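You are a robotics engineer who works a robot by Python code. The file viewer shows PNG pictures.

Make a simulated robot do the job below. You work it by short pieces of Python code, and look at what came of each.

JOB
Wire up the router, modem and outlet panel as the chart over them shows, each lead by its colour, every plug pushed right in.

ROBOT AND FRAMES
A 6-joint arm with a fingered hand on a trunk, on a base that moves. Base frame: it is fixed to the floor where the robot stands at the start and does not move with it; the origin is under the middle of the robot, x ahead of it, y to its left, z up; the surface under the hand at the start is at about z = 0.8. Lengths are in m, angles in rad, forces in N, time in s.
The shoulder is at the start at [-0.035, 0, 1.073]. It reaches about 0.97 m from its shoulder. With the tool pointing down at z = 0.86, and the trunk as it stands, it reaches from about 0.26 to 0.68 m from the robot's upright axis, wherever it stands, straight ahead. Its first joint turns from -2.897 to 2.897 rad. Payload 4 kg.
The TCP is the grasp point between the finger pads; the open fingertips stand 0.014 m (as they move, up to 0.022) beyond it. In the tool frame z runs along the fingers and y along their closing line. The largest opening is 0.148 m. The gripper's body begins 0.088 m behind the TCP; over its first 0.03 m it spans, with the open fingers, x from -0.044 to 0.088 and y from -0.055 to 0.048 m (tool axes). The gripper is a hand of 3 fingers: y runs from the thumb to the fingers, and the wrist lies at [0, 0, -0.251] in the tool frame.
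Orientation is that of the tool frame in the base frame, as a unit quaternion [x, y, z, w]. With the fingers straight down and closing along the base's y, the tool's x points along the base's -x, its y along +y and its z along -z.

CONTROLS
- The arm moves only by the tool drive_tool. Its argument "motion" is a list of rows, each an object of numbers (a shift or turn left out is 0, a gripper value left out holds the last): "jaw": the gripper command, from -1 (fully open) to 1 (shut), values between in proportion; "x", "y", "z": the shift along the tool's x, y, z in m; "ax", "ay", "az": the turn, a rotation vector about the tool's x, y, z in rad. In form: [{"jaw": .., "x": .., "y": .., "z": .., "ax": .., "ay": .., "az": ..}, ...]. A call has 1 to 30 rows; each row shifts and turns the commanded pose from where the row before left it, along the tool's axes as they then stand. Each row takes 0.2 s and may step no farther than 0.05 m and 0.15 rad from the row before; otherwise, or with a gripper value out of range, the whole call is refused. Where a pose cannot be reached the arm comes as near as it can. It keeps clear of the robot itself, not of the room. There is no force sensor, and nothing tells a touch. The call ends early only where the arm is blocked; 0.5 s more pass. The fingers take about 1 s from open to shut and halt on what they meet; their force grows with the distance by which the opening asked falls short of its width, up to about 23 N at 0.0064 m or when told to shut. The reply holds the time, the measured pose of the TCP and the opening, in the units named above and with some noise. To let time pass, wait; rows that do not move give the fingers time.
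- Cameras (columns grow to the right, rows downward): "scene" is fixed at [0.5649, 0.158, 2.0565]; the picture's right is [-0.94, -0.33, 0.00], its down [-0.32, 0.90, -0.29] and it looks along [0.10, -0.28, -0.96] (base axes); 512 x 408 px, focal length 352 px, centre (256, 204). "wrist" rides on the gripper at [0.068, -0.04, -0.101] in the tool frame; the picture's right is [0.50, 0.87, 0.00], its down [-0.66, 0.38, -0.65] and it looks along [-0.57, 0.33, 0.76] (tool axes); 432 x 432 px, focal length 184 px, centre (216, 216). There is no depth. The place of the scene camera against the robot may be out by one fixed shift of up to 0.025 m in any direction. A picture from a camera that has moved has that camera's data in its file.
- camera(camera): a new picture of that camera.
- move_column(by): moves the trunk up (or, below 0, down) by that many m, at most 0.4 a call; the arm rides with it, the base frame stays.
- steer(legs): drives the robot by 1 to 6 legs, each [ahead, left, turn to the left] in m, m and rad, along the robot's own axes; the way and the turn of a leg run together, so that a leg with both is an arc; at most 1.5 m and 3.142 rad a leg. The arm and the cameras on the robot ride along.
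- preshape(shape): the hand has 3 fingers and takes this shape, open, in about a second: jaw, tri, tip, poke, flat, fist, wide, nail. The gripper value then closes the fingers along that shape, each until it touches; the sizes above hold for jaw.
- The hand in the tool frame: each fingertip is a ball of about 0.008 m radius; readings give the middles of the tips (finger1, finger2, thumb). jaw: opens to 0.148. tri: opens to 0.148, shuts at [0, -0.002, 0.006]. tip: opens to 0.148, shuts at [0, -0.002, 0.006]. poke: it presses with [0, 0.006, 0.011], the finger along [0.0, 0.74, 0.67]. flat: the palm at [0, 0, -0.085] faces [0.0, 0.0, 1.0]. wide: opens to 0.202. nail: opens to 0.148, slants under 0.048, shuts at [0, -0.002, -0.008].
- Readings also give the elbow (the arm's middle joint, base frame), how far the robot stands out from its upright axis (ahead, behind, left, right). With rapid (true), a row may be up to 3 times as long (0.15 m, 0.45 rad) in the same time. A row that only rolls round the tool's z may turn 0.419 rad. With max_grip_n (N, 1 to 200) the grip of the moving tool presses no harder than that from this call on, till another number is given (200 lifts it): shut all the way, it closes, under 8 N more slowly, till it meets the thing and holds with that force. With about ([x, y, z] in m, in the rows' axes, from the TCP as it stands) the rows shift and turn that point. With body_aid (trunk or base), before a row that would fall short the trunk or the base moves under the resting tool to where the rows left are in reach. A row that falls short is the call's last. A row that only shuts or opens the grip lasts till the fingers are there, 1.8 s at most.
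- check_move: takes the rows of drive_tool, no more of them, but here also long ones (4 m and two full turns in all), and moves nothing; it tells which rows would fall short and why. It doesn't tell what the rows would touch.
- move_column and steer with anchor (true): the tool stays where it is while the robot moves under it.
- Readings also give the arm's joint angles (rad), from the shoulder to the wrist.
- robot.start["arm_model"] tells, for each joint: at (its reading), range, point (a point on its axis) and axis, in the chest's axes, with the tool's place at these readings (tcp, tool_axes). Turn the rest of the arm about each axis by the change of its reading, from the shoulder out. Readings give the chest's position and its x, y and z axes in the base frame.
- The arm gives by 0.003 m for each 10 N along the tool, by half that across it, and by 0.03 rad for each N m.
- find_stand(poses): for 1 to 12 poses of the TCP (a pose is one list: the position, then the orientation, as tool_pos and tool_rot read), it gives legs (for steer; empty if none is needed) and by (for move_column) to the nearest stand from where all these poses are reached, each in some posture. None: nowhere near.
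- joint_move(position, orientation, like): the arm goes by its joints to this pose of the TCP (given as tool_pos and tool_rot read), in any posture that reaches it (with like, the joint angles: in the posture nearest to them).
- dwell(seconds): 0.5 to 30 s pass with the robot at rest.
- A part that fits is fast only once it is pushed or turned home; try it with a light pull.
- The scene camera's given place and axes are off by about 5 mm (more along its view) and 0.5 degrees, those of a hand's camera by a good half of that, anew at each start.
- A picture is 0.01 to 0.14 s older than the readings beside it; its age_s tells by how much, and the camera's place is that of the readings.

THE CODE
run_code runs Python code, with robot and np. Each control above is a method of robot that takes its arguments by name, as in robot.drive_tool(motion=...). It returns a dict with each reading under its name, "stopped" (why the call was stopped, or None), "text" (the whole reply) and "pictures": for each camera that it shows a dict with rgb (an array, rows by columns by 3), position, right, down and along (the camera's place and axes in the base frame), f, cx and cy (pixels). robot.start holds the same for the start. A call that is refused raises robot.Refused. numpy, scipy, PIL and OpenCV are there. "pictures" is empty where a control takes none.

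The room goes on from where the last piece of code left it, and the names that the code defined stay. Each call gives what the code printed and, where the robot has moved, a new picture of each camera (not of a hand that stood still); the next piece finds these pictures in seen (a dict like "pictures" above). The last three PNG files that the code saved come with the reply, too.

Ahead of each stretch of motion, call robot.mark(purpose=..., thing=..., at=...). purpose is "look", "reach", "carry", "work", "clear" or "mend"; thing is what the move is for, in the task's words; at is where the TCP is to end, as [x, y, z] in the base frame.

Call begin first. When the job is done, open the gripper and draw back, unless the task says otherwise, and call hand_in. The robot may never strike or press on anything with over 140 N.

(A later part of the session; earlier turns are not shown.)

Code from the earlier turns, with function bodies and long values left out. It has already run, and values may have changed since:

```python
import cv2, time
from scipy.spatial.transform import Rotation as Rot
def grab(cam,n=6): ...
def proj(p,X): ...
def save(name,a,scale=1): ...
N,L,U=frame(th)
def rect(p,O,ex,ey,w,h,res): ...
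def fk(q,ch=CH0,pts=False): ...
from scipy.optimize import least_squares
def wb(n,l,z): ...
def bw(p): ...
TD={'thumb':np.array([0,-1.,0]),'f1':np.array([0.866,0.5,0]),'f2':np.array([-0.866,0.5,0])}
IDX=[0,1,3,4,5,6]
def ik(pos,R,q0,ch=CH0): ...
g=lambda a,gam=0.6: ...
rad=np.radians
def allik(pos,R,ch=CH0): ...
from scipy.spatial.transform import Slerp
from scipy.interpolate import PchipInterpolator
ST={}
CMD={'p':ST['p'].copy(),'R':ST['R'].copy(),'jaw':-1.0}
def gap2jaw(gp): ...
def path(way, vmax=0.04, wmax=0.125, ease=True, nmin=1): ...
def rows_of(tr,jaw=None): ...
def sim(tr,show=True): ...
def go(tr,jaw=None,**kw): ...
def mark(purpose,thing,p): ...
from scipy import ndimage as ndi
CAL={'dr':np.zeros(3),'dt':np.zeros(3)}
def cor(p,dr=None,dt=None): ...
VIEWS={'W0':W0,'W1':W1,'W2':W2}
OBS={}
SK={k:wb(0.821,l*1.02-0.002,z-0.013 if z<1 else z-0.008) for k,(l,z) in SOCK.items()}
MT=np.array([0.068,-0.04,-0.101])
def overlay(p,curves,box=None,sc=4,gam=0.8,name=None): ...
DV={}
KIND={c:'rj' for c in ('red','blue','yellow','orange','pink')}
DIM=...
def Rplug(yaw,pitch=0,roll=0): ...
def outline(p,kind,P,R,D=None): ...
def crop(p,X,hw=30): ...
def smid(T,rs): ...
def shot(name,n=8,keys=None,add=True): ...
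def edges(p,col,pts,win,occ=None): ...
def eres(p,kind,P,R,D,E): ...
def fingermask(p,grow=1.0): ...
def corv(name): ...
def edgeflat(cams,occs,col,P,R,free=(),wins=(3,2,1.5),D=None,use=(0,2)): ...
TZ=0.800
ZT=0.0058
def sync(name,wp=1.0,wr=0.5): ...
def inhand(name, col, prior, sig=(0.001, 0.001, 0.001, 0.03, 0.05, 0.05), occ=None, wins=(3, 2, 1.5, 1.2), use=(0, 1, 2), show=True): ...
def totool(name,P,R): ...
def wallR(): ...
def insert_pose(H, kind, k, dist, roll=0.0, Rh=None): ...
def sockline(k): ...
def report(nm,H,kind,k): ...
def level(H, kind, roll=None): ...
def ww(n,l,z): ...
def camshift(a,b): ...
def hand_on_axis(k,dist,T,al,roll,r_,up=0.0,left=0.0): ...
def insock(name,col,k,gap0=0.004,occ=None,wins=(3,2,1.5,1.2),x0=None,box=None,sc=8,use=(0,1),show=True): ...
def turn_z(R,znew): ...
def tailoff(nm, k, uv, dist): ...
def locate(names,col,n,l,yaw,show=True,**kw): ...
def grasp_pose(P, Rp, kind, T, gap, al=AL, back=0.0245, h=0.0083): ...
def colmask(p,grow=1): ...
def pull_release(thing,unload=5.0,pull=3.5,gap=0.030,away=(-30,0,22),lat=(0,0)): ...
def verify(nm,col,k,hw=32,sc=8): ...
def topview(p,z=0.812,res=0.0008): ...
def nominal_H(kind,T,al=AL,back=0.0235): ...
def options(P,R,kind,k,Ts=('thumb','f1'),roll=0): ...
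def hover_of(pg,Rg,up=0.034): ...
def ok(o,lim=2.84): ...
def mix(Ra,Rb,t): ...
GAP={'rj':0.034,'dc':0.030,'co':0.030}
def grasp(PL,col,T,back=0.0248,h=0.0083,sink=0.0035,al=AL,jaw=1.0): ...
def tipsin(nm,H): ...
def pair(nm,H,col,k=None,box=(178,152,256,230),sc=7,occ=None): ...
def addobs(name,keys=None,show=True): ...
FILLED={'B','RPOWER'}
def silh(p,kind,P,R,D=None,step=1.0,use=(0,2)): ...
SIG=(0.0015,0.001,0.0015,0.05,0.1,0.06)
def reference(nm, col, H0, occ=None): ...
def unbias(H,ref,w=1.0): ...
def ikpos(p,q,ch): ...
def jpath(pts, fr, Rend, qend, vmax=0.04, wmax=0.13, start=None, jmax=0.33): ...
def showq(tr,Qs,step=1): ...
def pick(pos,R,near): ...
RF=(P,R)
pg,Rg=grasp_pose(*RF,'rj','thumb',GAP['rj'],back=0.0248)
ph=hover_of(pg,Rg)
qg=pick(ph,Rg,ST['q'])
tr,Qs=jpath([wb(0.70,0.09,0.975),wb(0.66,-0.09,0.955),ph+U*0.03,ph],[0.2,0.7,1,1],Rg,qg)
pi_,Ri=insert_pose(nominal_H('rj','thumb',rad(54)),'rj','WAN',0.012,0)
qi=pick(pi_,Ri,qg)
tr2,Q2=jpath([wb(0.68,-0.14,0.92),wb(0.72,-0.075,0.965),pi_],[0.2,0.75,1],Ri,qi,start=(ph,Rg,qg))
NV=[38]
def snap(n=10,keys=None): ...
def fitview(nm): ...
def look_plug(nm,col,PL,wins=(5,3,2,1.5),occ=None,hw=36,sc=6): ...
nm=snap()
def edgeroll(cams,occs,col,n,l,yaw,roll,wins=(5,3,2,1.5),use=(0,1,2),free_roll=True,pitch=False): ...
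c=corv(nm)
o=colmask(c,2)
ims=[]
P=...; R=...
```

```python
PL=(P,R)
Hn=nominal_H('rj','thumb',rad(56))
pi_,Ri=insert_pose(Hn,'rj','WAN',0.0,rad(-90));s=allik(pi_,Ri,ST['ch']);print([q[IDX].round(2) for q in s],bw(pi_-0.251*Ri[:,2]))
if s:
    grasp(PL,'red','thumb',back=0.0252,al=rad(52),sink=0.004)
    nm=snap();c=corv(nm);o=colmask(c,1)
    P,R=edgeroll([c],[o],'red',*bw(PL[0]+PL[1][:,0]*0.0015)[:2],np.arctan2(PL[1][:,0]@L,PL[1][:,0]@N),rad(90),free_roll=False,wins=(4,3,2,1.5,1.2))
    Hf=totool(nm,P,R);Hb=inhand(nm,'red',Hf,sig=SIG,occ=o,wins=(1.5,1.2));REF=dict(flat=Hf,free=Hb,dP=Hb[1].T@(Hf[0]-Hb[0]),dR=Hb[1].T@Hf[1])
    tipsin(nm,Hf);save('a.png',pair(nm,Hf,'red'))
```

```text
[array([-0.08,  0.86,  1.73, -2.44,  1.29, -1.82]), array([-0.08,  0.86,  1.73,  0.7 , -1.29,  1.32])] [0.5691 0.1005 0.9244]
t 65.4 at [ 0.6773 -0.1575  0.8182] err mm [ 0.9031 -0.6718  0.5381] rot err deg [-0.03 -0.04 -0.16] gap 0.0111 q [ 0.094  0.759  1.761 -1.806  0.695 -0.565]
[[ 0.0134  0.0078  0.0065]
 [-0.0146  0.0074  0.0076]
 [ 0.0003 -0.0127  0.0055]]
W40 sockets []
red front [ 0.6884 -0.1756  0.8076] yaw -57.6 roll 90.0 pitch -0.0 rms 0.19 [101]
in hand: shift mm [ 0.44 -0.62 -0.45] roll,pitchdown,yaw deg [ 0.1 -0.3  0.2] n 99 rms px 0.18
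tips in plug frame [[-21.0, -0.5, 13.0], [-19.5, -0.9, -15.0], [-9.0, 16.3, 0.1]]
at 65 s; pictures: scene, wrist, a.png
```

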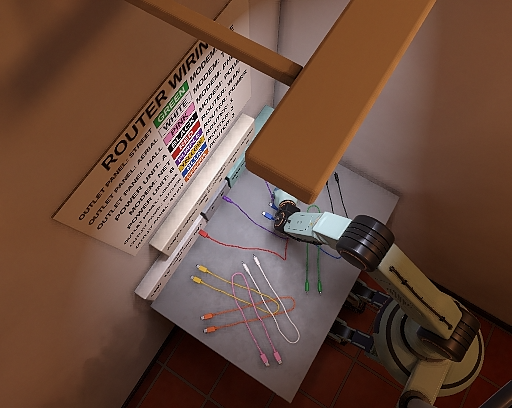

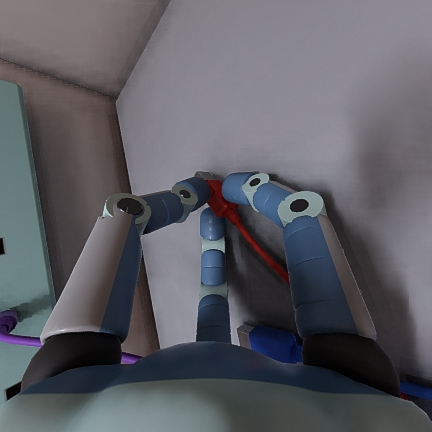

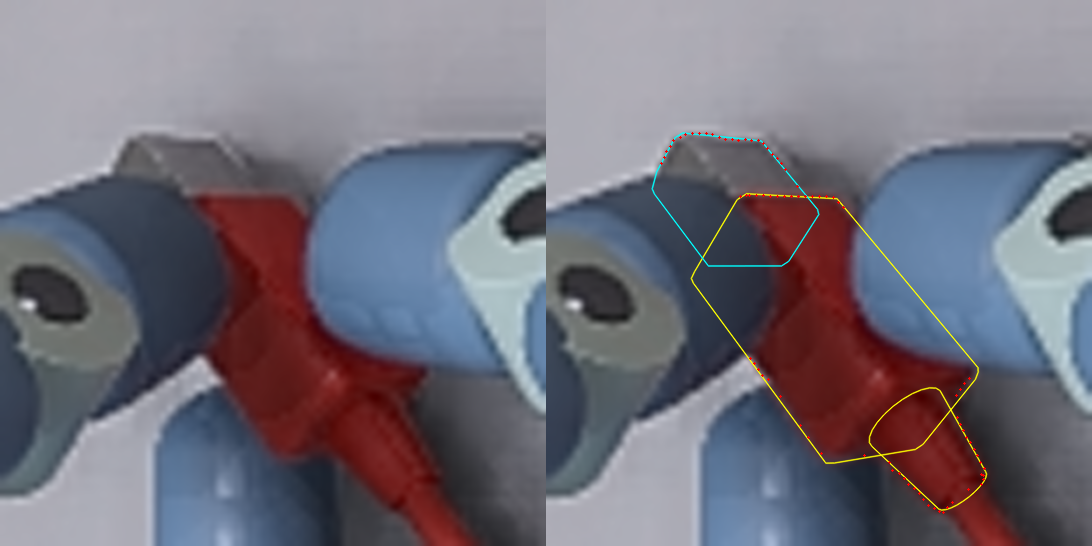

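```python
def predict(H,pitch=4.0,back=0.0013,axis=None):
    # the thumb's squeeze tips the nose down a little, about the hand's cross axis
    S=smid('thumb',0.0135);Rr=Rot.from_rotvec(np.array([1.,0,0])*-rad(pitch)).as_matrix()
    return S+Rr@(H[0]-S)-H[1][:,0]*back,Rr@H[1]
Hp=predict(REF['flat']);print(bw(CMD['R']@Hp[1][:,0]))
sync(nm,0.4)
pi_,Ri=insert_pose(Hp,'rj','WAN',0.014,0)
p0,R0=CMD['p'].copy(),CMD['R'].copy()
tr=[(p0+U*0.006,R0)]+path([(p0+wb(-0.005,0.008,0.07),mix(R0,Ri,0.08)),(wb(0.70,-0.085,0.965),mix(R0,Ri,0.5)),(pi_+ww(-18,0,14),mix(R0,Ri,0.95)),(pi_,Ri)],vmax=0.035,wmax=0.135)
o=sim(tr,False)
def check_plug(nm,col,k,H,sig=SIG,wins=(4,3,2,1.5,1.2,1.2),use=(0,1,2),box=(172,146,252,230),sc=7,occ=None):
    c=corv(nm);occ=colmask(c,1) if occ is None else occ
    Hn=inhand(nm,col,H,sig=sig,occ=occ,wins=wins,use=use);HU=unbias(Hn,REF);report(nm,HU,KIND[col],k)
    save('a.png',pair(nm,Hn,col,k,box,sc,occ));return Hn,HU
if ok(o) and (CMD['R']@Hp[1][:,0])[2]<0:
    mark("carry","red lead's second plug to router WAN",pi_);go(tr)
    nm=snap(12);H7,HU=check_plug(nm,'red','WAN',predict(REF['free']));tipsin(nm,H7)
```

```text
[ 0.5362 -0.8412 -0.0697]
sync mm [ 0.9867 -0.7535 -0.4242] deg [-0.   -0.04 -0.12]
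t 69.6 at [ 0.768  -0.0387  0.9243] err mm [-0.4278  1.6975  0.2654] rot err deg [ 0.12  0.43 -0.14] gap 0.0055 q [-0.077  0.855  1.77  -2.45   1.312 -1.792]
W41 sockets ['WAN', '1', '2']
in hand: shift mm [-0.27 -0.16  0.31] roll,pitchdown,yaw deg [ 1.8 -0.1 -4.3] n 78 rms px 0.23
W41 tip-socket mm (in,left,up) [-14.62  -1.94   0.49] yaw,pitch up,roll deg [-4.4 -0.4  2.1]
tips in plug frame [[-18.0, 3.7, 10.7], [-17.5, 3.9, -11.4], [-14.9, 13.0, -0.3]]
at 70 s; pictures: scene, wrist, a.png
```

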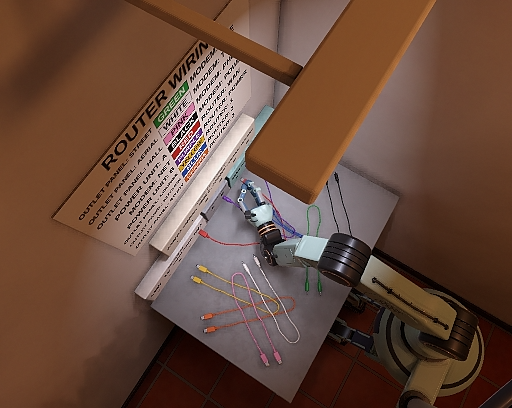

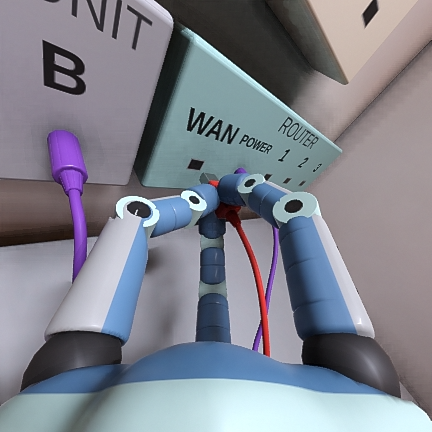

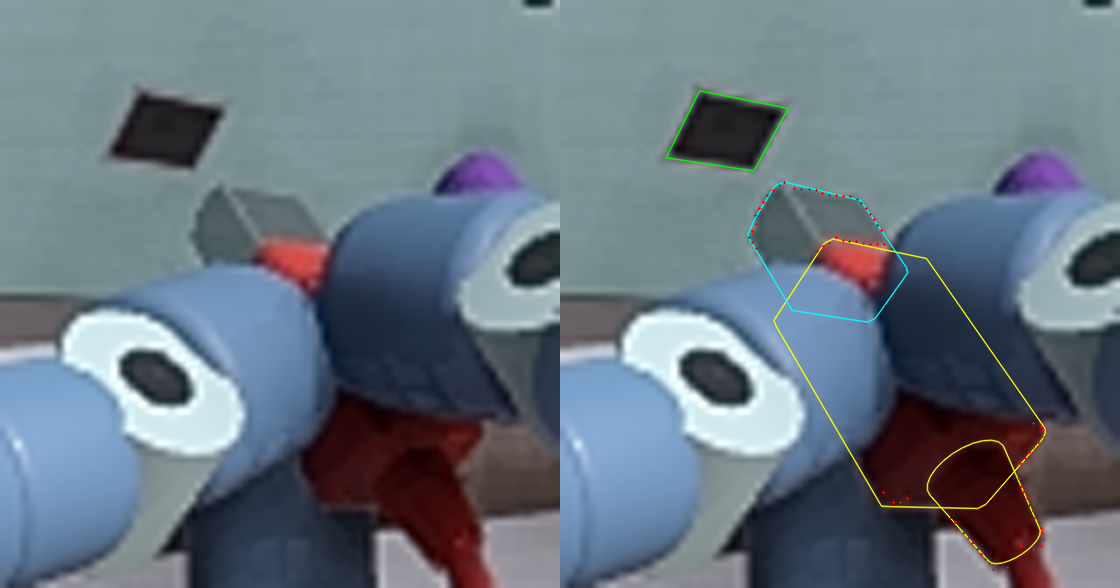

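```python
def aim(nm,HU,col,k,depth=1.5,roll=0,bias=(0,0)):
    kind=KIND[col];sync(nm,1.0)
    if kind=='rj': pi_,Ri=insert_pose(HU,kind,k,0.0,roll)
    else: pi_,Ri=insert_pose(HU,kind,k,0.0,Rh=level(HU,kind))
    pi_=pi_+ww(0,*bias)
    tr=[(pi_+ww(-7,0,0),mix(CMD['R'],Ri,0.7)),(pi_+ww(-2.5,0,0),Ri),(pi_+ww(depth,0,0),Ri)]
    if Rot.from_matrix(CMD['R'].T@Ri).magnitude()>0.17: tr=[(0.5*(CMD['p']+tr[0][0]),mix(CMD['R'],Ri,0.35))]+tr
    if not ok(sim(tr,False)): return False
    mark("work",f"{col} lead's plug into socket {k}",pi_+ww(DIM[kind]['Lt']*1000,0,0));go(tr);return True
S2=(0.001,0.001,0.001,0.03,0.05,0.05)
if aim(nm,HU,'red','WAN',depth=2.0):
    n0=nm;nm=snap(12,keys=['1','2','3','A']);camshift(n0,nm)
    H8,HU=check_plug(nm,'red','WAN',H7,S2,wins=(3,2,1.5,1.2),use=(0,1),box=(185,158,250,230),sc=9)
```

```text
sync mm [-0.3002  0.75    0.4168] deg [ 0.18  0.41 -0.11]
t 71.2 at [ 0.7848 -0.0398  0.9239] err mm [0.8513 0.4048 0.5004] rot err deg [0.08 0.09 0.11] gap 0.0054 q [-0.044  0.874  1.745 -2.566  1.302 -1.787]
W42 sockets []
hand moved mm [15.43 -1.45 -0.16] told [15.49  0.08 -0.63]
in hand: shift mm [-0.3   0.01  0.03] roll,pitchdown,yaw deg [-0.1 -0.9  3.4] n 48 rms px 0.21
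W42 tip-socket mm (in,left,up) [1.26 1.23 1.43] yaw,pitch up,roll deg [ 3.5  0.9 -0.1]
at 72 s; pictures: scene, wrist, a.png
```

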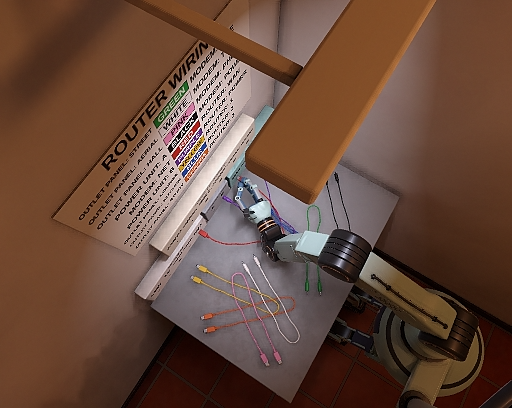

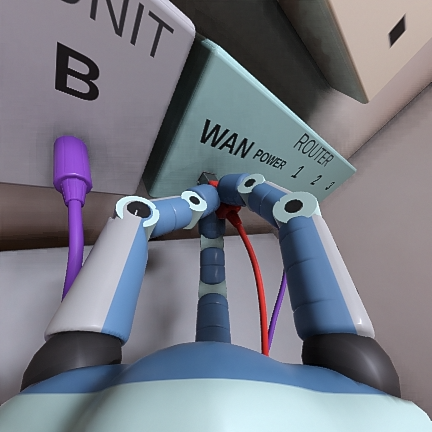

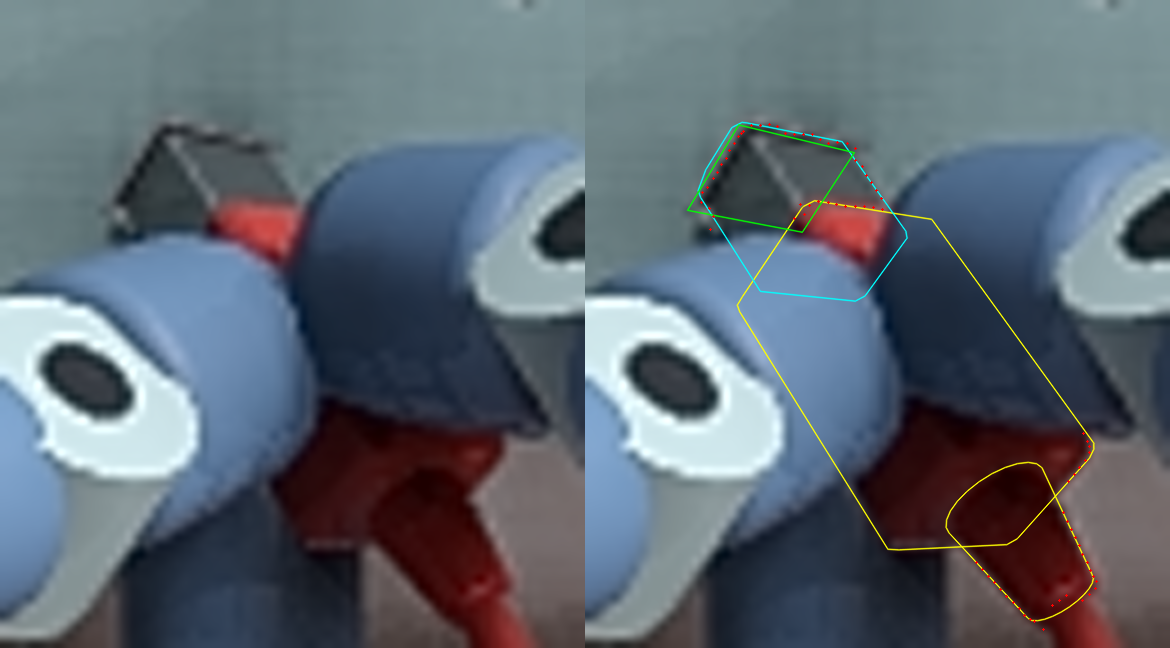

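```python
def push(steps):
    p0=CMD['p'].copy();return go([(p0+ww(*d),CMD['R']) for d in steps])
push([(3,0,0),(6.5,0,0),(10,0,0)])
n0=nm;nm=snap(12,keys=['1','2','3','A']);camshift(n0,nm)
H9,HU=check_plug(nm,'red','WAN',H8,(0.003,0.001,0.001,0.03,0.05,0.05),wins=(4,3,2,1.5,1.2),use=(0,1),box=(185,158,250,230),sc=9)
```

```text
t 72.5 at [ 0.7902 -0.039   0.9244] err mm [-3.6978  1.1596  1.0004] rot err deg [0.02 0.26 0.03] gap 0.0059 q [-0.044  0.881  1.717 -2.559  1.285 -1.801]
W43 sockets []
hand moved mm [7.52 0.91 0.93] told [10. -0.  0.]
in hand: shift mm [-0.72 -0.17 -0.08] roll,pitchdown,yaw deg [ 0.3 -0.4  0.8] n 56 rms px 0.26
W43 tip-socket mm (in,left,up) [8.01 2.36 2.43] yaw,pitch up,roll deg [4.2 1.1 0. ]
at 72 s; pictures: scene, wrist, a.png
```

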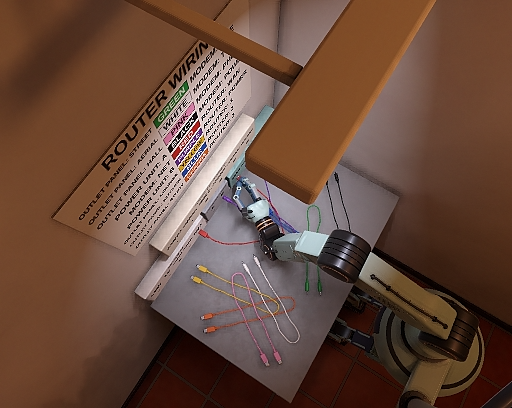

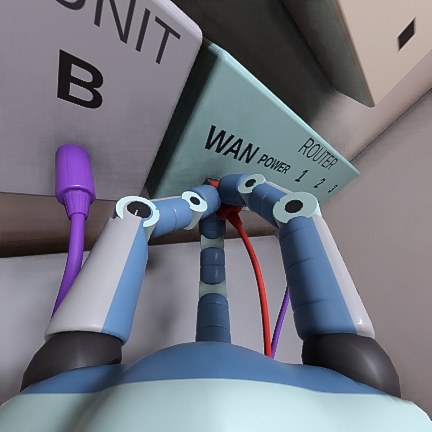

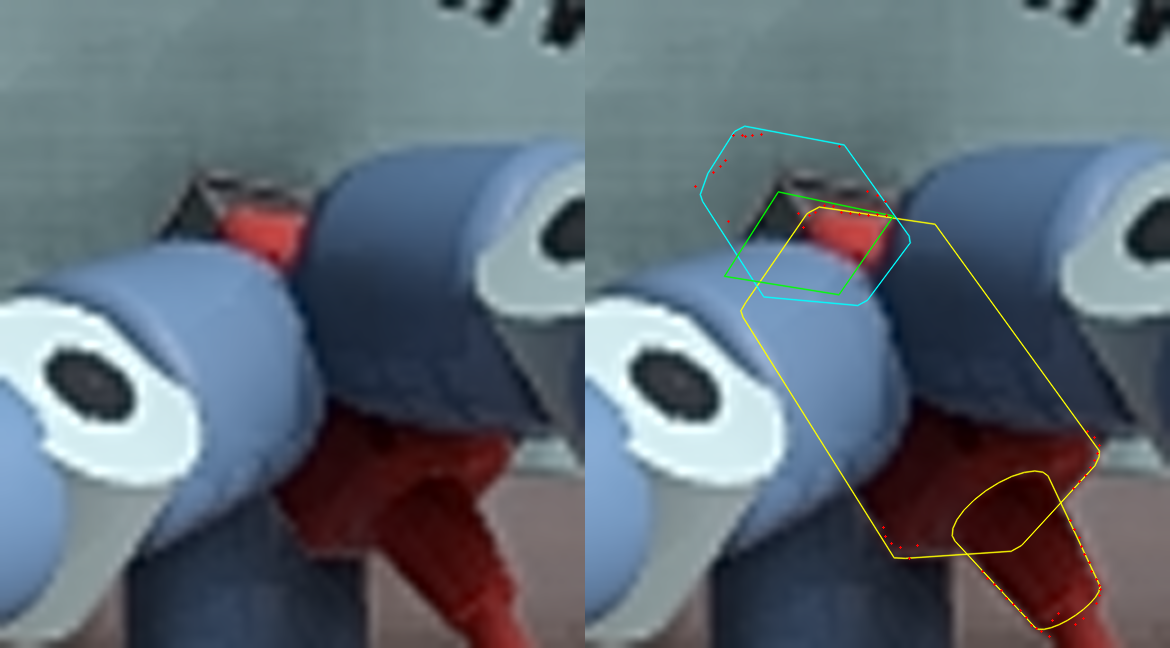

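```python
push([(3.2,0,-0.5),(6.8,0,-0.7)])
n0=nm;nm=snap(12,keys=['1','2','3','A']);camshift(n0,nm)
save('a.png',verify(nm,'red','WAN',32,9))
```

```text
t 73.1 at [ 0.7958 -0.0392  0.9232] err mm [-4.899   0.8464  0.5004] rot err deg [-0.17  0.04 -0.14] gap 0.0061 q [-0.044  0.892  1.695 -2.559  1.276 -1.806]
W44 sockets []
hand moved mm [ 4.14  0.47 -1.31] told [ 6.8  0.  -0.7]
at 73 s; pictures: scene, wrist, a.png
```

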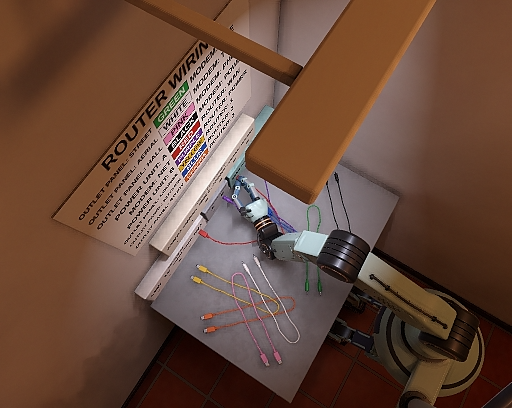

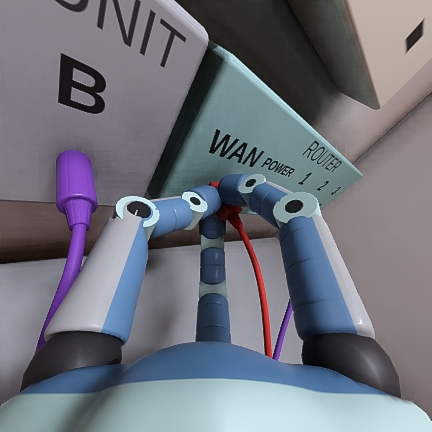

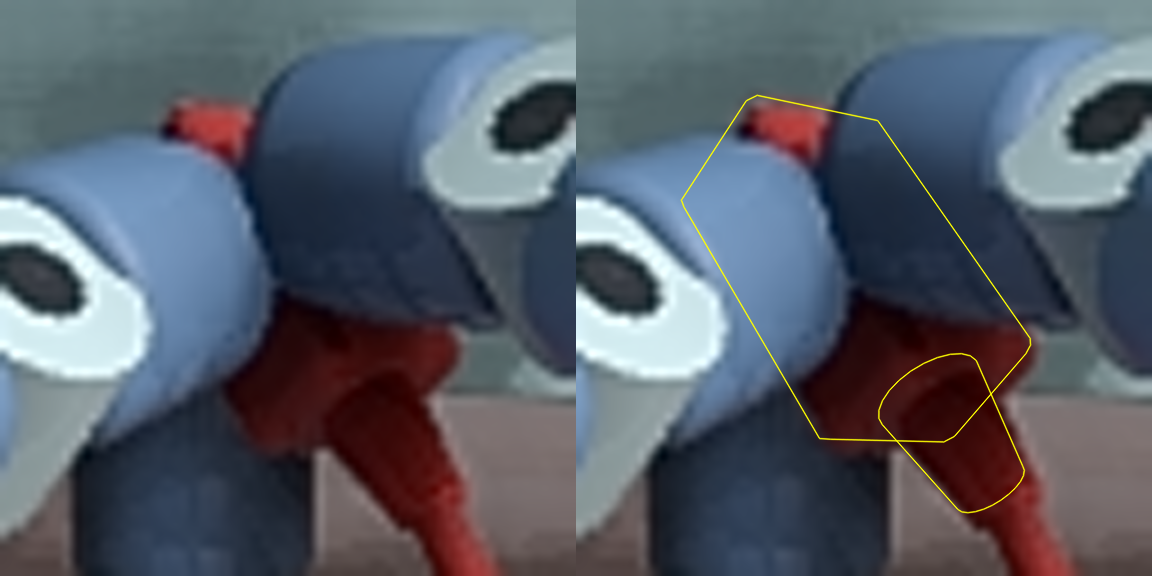

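```python
EXTRA={}
def labelobs(nm,ref,keys,dz=0.031,w=0.05,h=0.026):
    # find the printed label over each socket, by its look in the registered view ref
    cr,c=corv(ref),cor(VIEWS[nm]);W_=wallR();out=[];res=0.0004
    for k in keys:
        X=SK[k]+U*dz;O=X+W_[:,1]*w/2+U*h/2
        a=rect(cr,O,-W_[:,1],-U,w,h,res).mean(2);m=0.004
        b=rect(c,O+W_[:,1]*m+U*m,-W_[:,1],-U,w+2*m,h+2*m,res).mean(2)
        hp=lambda x:(ndi.gaussian_filter(x,1.5)/(ndi.gaussian_filter(x,12)+5)).astype(np.float32)
        M=cv2.matchTemplate(hp(b),hp(a),cv2.TM_CCOEFF_NORMED);j,i=np.unravel_index(M.argmax(),M.shape)
        if M.max()<0.8 or not(0<i<M.shape[1]-1 and 0<j<M.shape[0]-1): print('label',k,'poor',M.max().round(2));continue
        di=0.5*(M[j,i-1]-M[j,i+1])/(M[j,i-1]-2*M[j,i]+M[j,i+1]);dj=0.5*(M[j-1,i]-M[j+1,i])/(M[j-1,i]-2*M[j,i]+M[j+1,i])
        Y=X-W_[:,1]*((i+di)*res-m)-U*((j+dj)*res-m);out.append((X,proj(c,Y)))
    EXTRA[nm]=out;fitview(nm);return len(out)
def fitview(nm):
    pr=[(SK[b],OBS[(a,b)]) for a,b in OBS if a==nm]+EXTRA.get(nm,[])
    if not pr: return
    X=np.array([p[0] for p in pr]);uv=np.array([p[1] for p in pr]);sg=np.r_[[0.001]*3,[0.0007]*3]
    def f(d):
        e=((proj(cor(VIEWS[nm],CAL['dr']+d[:3],CAL['dt']+d[3:]),X)-uv)/0.2).ravel();return np.r_[e/(1+(e/2)**2)**0.25,d/sg]
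    s=least_squares(f,np.zeros(6),x_scale=0.001);DV[nm]=s.x
    if np.abs(s.fun).max()>2.5: print('view fit',s.fun.round(1))
for v in ('W42','W43','W44'): print(labelobs(v,'W41',['WAN','B','RPOWER']),(DV[v]*1000).round(1))
camshift('W42','W43');camshift('W43','W44')
insock('W44','red','WAN',0.001,show=False,wins=(2.5,2,1.5,1.2))
save('a.png',verify(nm,'red','WAN',32,9))
```

```text
view fit [-2.  -1.2  0.4  0.3  0.4  0.5 -0.   0.1 -0.2 -0.5 -0.6  3.2]
3 [-0.   0.1 -0.2 -0.3 -0.4  2.3]
view fit [-1.6 -0.4  0.4 -0.   0.4  1.1 -0.6 -0.1  0.3 -0.   1.2  2.8]
3 [-0.6 -0.1  0.3 -0.   0.8  2. ]
view fit [-1.8 -0.5  0.5 -0.1  0.3  0.9 -0.3 -0.1  0.3  0.3 -0.6  2.9]
3 [-0.3 -0.1  0.3  0.2 -0.4  2. ]
hand moved mm [6.28 0.84 0.36] told [10. -0.  0.]
hand moved mm [ 5.04  0.32 -0.39] told [ 6.8  0.  -0.7]
W44 WAN gap mm -0.04 +- 0.37 yaw,pitch up [6.1 3.1] [2.2 1.5] off [-0.04  0.02] n 60 rms 0.17
at 73 s; pictures: a.png
```

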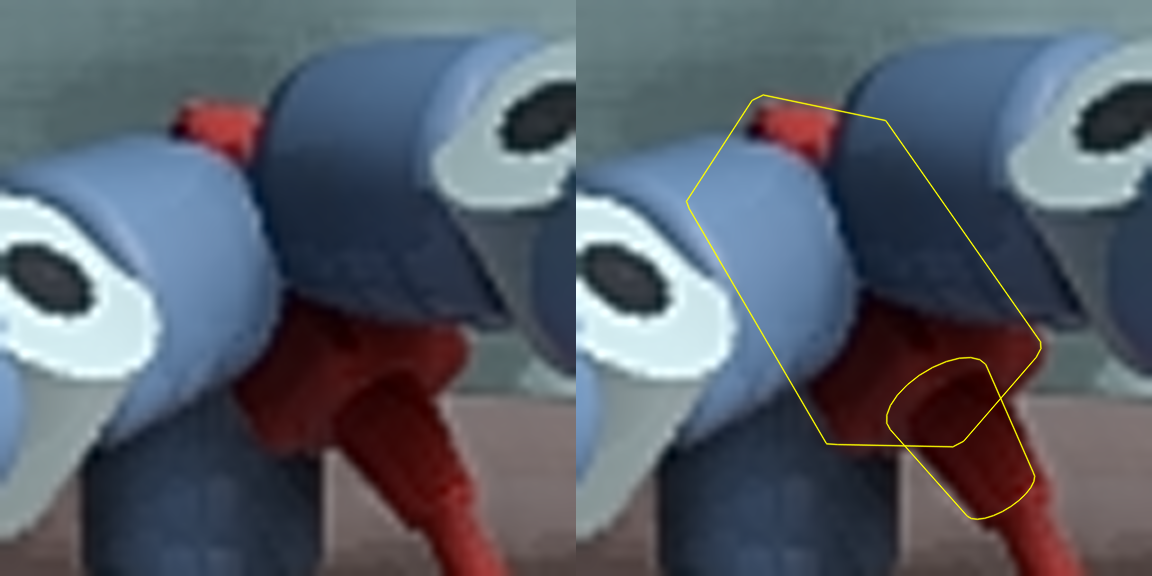

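```python
push([(1.5,0,-0.3)])
pull_release("red lead's plug in router WAN",unload=6.5,pull=2.8,gap=0.025,lat=(0.5,0.8),away=(-34,3,0))
FILLED.add('WAN')
nm=snap(10);labelobs(nm,'W41',['WAN','B']);save('a.png',verify(nm,'red','WAN',28,8))
x=insock(nm,'red','WAN',0.0,show=False,wins=(2,1.5,1.2))
Sx=grab('scene',8);save('b.png',topview(Sx,0.82))
```

```text
t 73.5 at [ 0.7963 -0.039   0.9232] err mm [-5.9339  1.0431  0.8004] rot err deg [-0.09  0.03  0.08] gap 0.0061 q [-0.044  0.894  1.691 -2.559  1.274 -1.808]
t 74.2 at [ 0.7955 -0.0385  0.9239] err mm [2.5313 1.1465 0.7004] rot err deg [-0.1  -0.05  0.11] gap 0.0062 q [-0.044  0.887  1.707 -2.562  1.281 -1.801]
t 75.2 at [ 0.7589 -0.0368  0.9244] err mm [-0.0418  0.1014  1.2004] rot err deg [0.08 0.09 0.11] gap 0.0254 q [-0.049  0.845  1.84  -2.569  1.36  -1.752]
W45 sockets ['KITCHEN']
label B poor 0.46
W45 WAN gap mm 2.92 +- 0.53 yaw,pitch up [-3.8 -2. ] [0.9 0.5] off [-0.27  0.02] n 78 rms 0.24
at 75 s; pictures: scene, wrist, a.png, b.png
```

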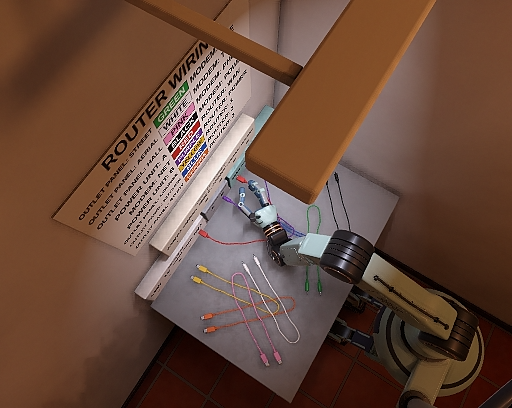

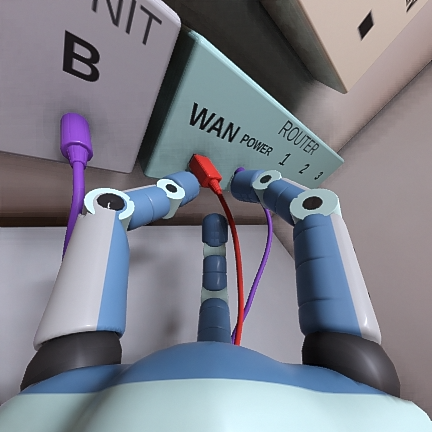

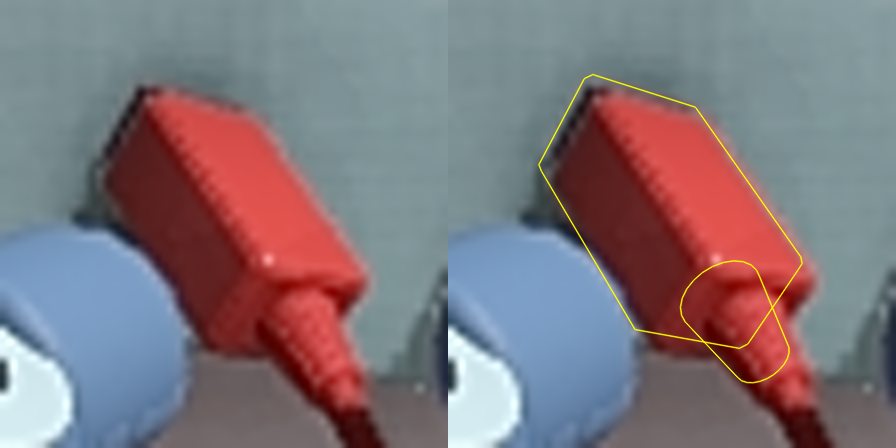

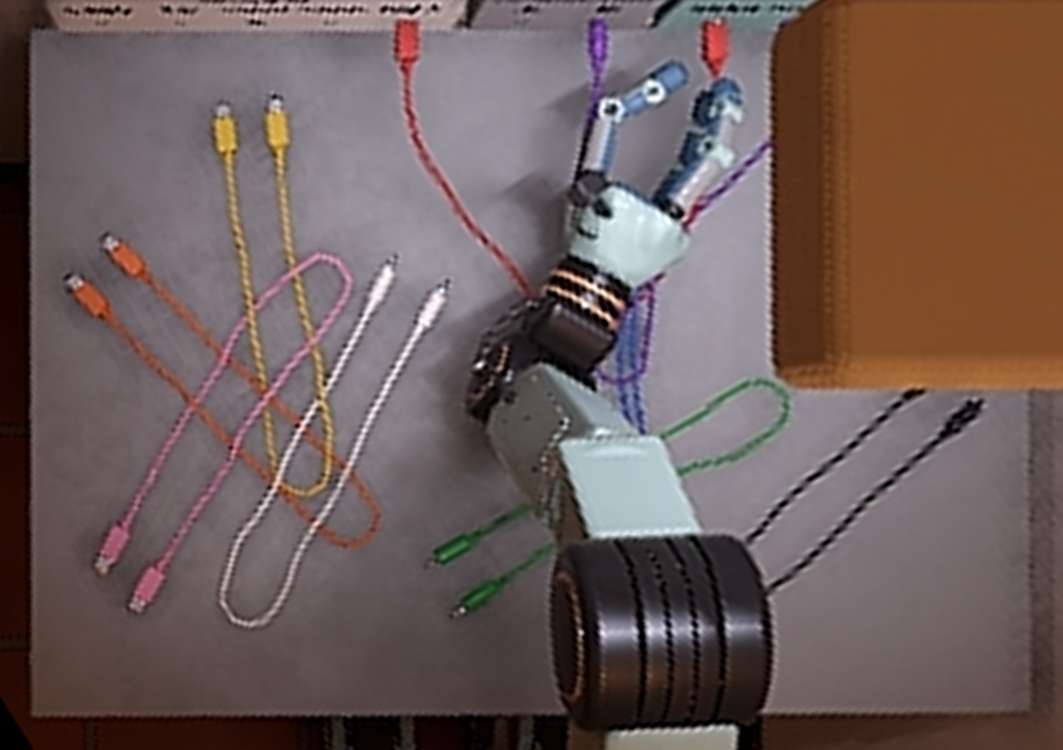

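```python
def shoulder_pose(k,kind,gap0,Rh=None,behind=0.0065,lift=0.0015,T='thumb'):
    Rh=CMD['R'] if Rh is None else Rh;W_=wallR()
    t=Rh@TD[T];t-=W_[:,0]*(t@W_[:,0]);t/=np.linalg.norm(t)
    S=SK[k]-W_[:,0]*(gap0+DIM[kind]['Lb']+behind)+t*lift
    return S-Rh@smid(T,0.0105)
sync(nm,0.8)
pb=shoulder_pose('WAN','rj',0.0023);print((pb-CMD['p'])@wallR()*1000)
mark("mend","red lead's plug in router WAN",pb+ww(3,0,0));Rh=CMD['R'].copy()
go([(pb+ww(-3,0,0),Rh),(pb,Rh),(pb,Rh),(pb+ww(3.5,0,0),Rh),(pb+ww(7,0,-0.4),Rh),(pb+ww(9.5,0,-0.6),Rh)],jaw=[None,None,gap2jaw(0.001),None,None,None]);print(ST['tips'])
n0=nm;nm=snap(10,keys=['KITCHEN']);labelobs(nm,n0,['WAN','RPOWER']);camshift(n0,nm);save('a.png',verify(nm,'red','WAN',28,9))
```

```text
sync mm [ 0.045  -1.4668  0.5368] deg [0.05 0.11 0.08]
[19.1184 -3.1548  0.5074]
t 77.9 at [ 0.7819 -0.0389  0.9241] err mm [-5.6694  2.0847  0.5636] rot err deg [-0.02  0.04 -0.36] gap 0.0046 q [-0.045  0.874  1.747 -2.559  1.306 -1.789]
[[ 0.0102  0.0058  0.0061]
 [-0.0113  0.0067  0.006 ]
 [ 0.0002 -0.006   0.0055]]
W46 sockets ['KITCHEN']
view fit [-0.2  0.3 -0.4 -0.5  0.1  0.1 -0.2 -0.8 -0.1 -2.5 -0.7  1.5]
hand moved mm [22.04 -2.66 -0.21] told [28.64 -4.33  0.34]
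at 78 s; pictures: scene, wrist, a.png
```

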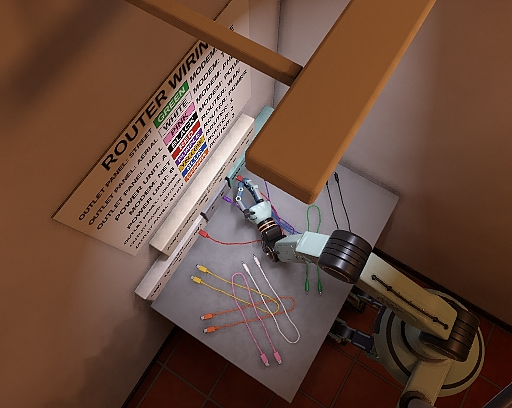

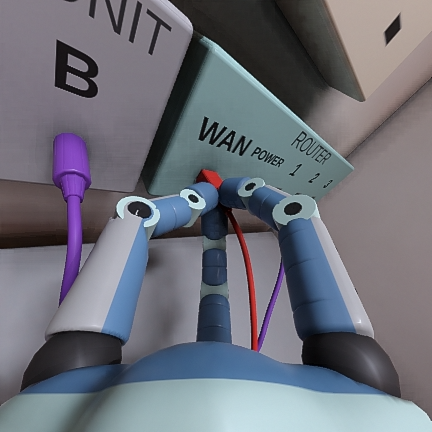

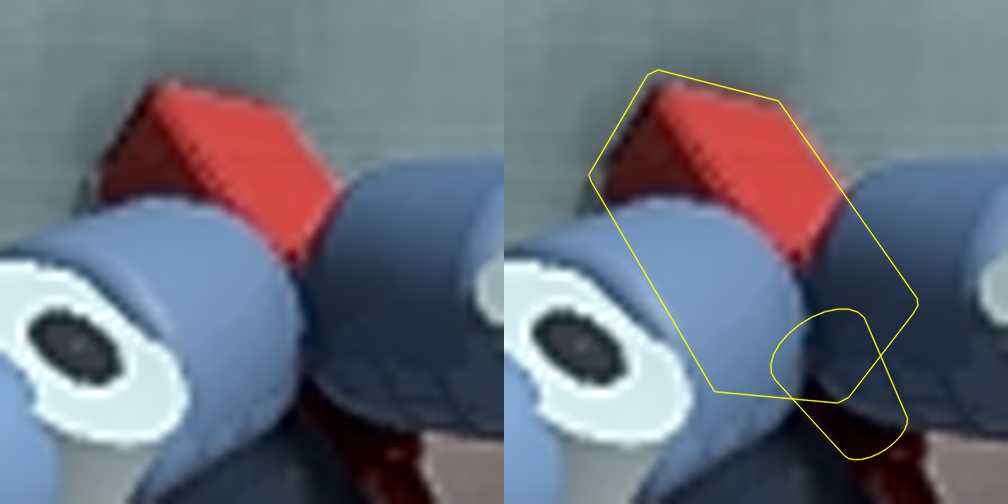

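```python
push([(0.3,1.6,0.6),(0.6,3.2,1.2)])
n1=nm;nm=snap(10,keys=['KITCHEN']);labelobs(nm,n0,['WAN','RPOWER']);camshift(n1,nm);save('a.png',verify(nm,'red','WAN',28,9))
```

```text
t 78.7 at [ 0.7826 -0.037   0.9243] err mm [-5.55    0.7825 -0.4364] rot err deg [-0.01  0.12 -0.18] gap 0.0046 q [-0.051  0.874  1.744 -2.55   1.304 -1.796]
W47 sockets ['KITCHEN']
hand moved mm [1.22 2.7  0.95] told [0.6 3.2 1.2]
at 79 s; pictures: scene, wrist, a.png
```

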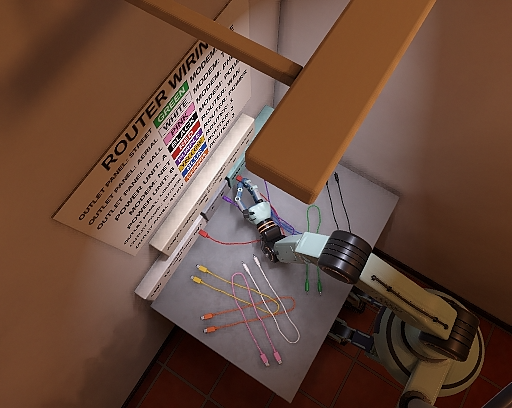

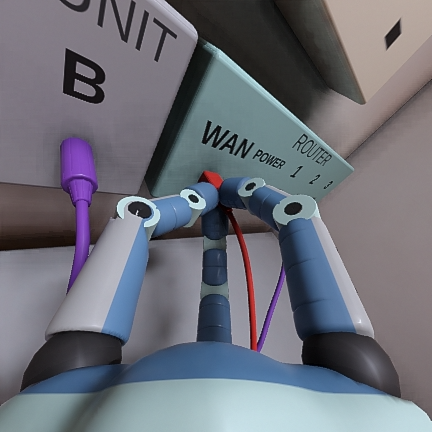

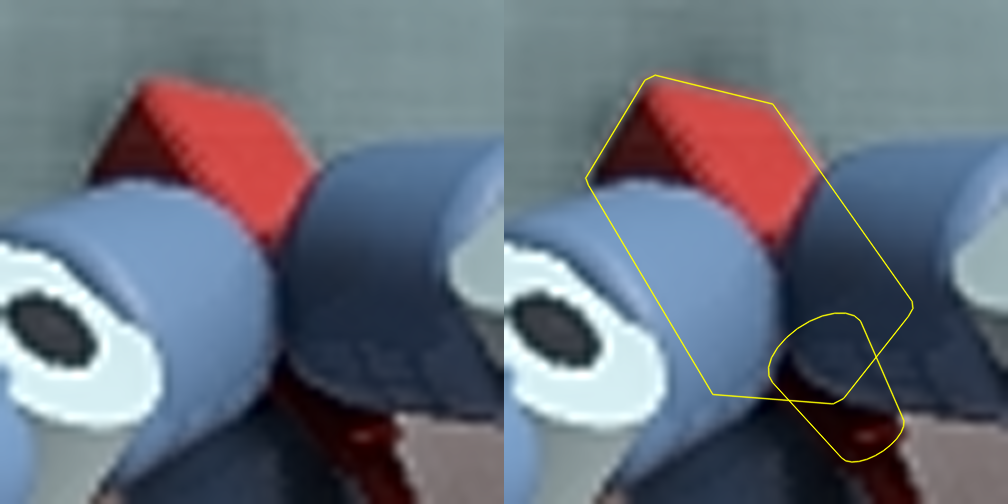

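```python
push([(2.0,0.9,0)])
pull_release("red lead's plug in router WAN",unload=7.5,pull=2.5,gap=0.025,lat=(0.6,0.3),away=(-22,0,0))
nm=snap(10);labelobs(nm,'W41',['WAN','B']);save('a.png',verify(nm,'red','WAN',28,9))
x=insock(nm,'red','WAN',0.0,show=False,wins=(2,1.5,1.2))
```

```text
t 79.2 at [ 0.7822 -0.0369  0.9253] err mm [-7.977  -0.0285  0.5636] rot err deg [-0.1   0.05 -0.44] gap 0.0047 q [-0.052  0.876  1.738 -2.546  1.302 -1.798]
t 80.1 at [ 0.7796 -0.0371  0.9242] err mm [-0.596  -0.7358 -0.8364] rot err deg [-0.03 -0.04 -0.18] gap 0.004 q [-0.051  0.867  1.759 -2.557  1.311 -1.787]
t 81.2 at [ 0.7579 -0.0353  0.9245] err mm [-0.2478  1.2593 -0.5364] rot err deg [-0.02  0.04 -0.  ] gap 0.0277 q [-0.054  0.843  1.843 -2.564  1.361 -1.754]
W48 sockets ['KITCHEN']
label B poor 0.36
W48 WAN gap mm 0.08 +- 0.42 yaw,pitch up [-0.3  0.6] [0.9 0.6] off [-0.   -0.09] n 94 rms 0.18
at 81 s; pictures: scene, wrist, a.png
```

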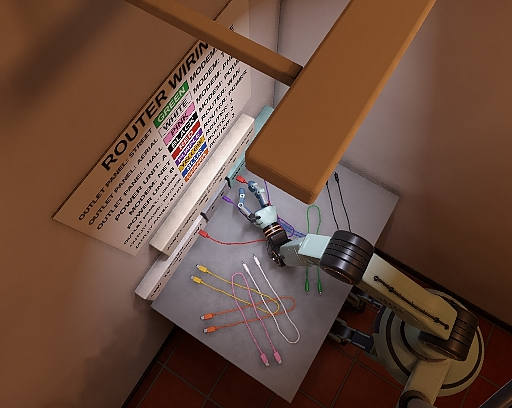

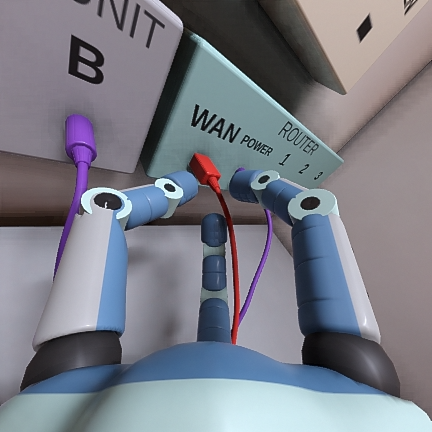

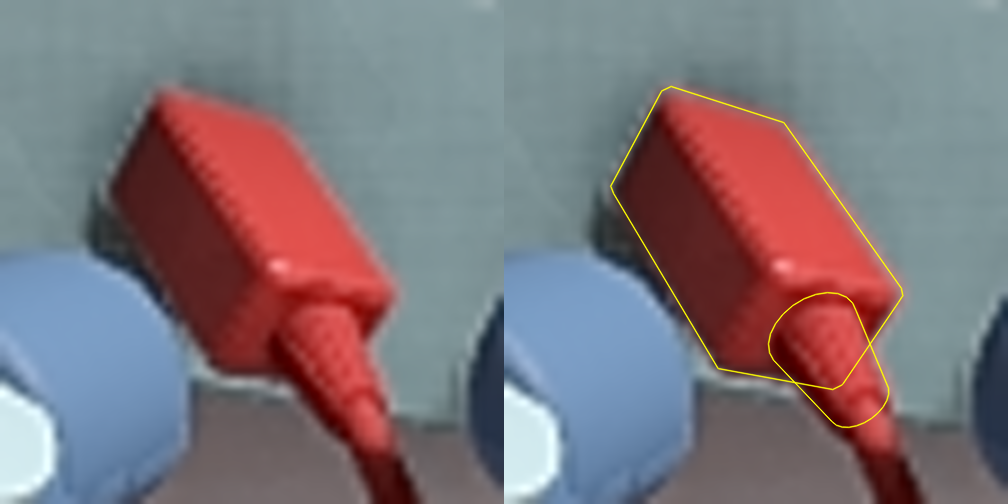

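```python
for v,k,g0 in (('W34','NET',0.012),('W35','NET',0.008),('W36','NET',0.001),('W42','WAN',0.012),('W43','WAN',0.005),('W44','WAN',0.001)):
    insock(v,'red',k,g0,show=False,wins=(3,2,1.5,1.2))
for v,g0 in (('W26',0.0075),('W27',0.005),('W28',0.004)): insock(v,'purple','RPOWER',g0,show=False,wins=(3,2,1.5,1.2),use=(0,))
Sx=grab('scene',12);save('b.png',Sx['rgb'][170:290,220:340],8)
```

```text
W34 NET gap mm 12.25 +- 0.49 yaw,pitch up [-1.1  2.7] [1.3 1.9] off [-0.06 -0.01] n 58 rms 0.21
W35 NET gap mm 7.3 +- 0.51 yaw,pitch up [-0.8  1.2] [1.5 2.2] off [0.1  0.08] n 60 rms 0.23
W36 NET gap mm 0.31 +- 0.43 yaw,pitch up [-1.3 -0.5] [1.6 2.2] off [-0.27 -0.03] n 63 rms 0.25
W42 WAN gap mm 10.06 +- 0.56 yaw,pitch up [5.6 2. ] [2.2 1.5] off [-0.02  0.16] n 49 rms 0.17
W43 WAN gap mm 4.83 +- 0.54 yaw,pitch up [2.8 0.1] [2.2 1.4] off [-0.04  0.13] n 54 rms 0.22
W44 WAN gap mm -0.04 +- 0.37 yaw,pitch up [6.1 3.1] [2.2 1.5] off [-0.04  0.02] n 60 rms 0.17
W26 RPOWER gap mm 7.96 +- 0.87 yaw,pitch up [0.1 1.8] [1.  4.2] off [-0.02  0.  ] n 49 rms 0.19
W27 RPOWER gap mm 5.48 +- 0.77 yaw,pitch up [0.5 2. ] [1.1 4.5] off [-0.09  0.01] n 49 rms 0.15
W28 RPOWER gap mm 4.58 +- 0.69 yaw,pitch up [0.9 4.6] [1.2 4.5] off [-0.2 -0. ] n 49 rms 0.21
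at 81 s; pictures: b.png
```

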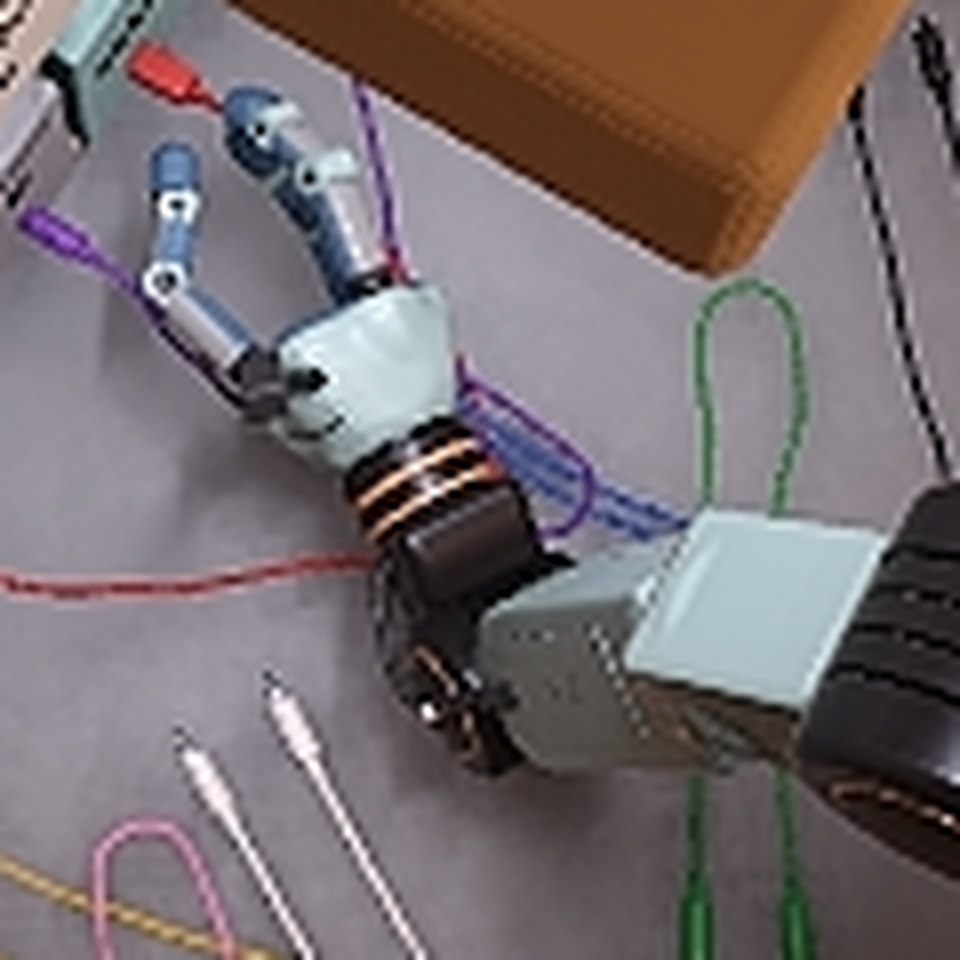

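```python
import inspect
print(TD,MT,ZT,CAL)
sc=grab('scene',12)
save('b.png',g(topview(sc,0.812),0.8),1)
save('c.png',g(sc['rgb'],0.8),2)
```

```text
{'thumb': array([ 0., -1.,  0.]), 'f1': array([0.866, 0.5  , 0.   ]), 'f2': array([-0.866,  0.5  ,  0.   ])} [ 0.068 -0.04  -0.101] 0.0058 {'dr': array([0.0016, 0.0003, 0.0005]), 'dt': array([ 0.0012, -0.0001,  0.004 ]), 'dth': np.float64(0.008319215083377246)}
at 81 s; pictures: b.png, c.png
```

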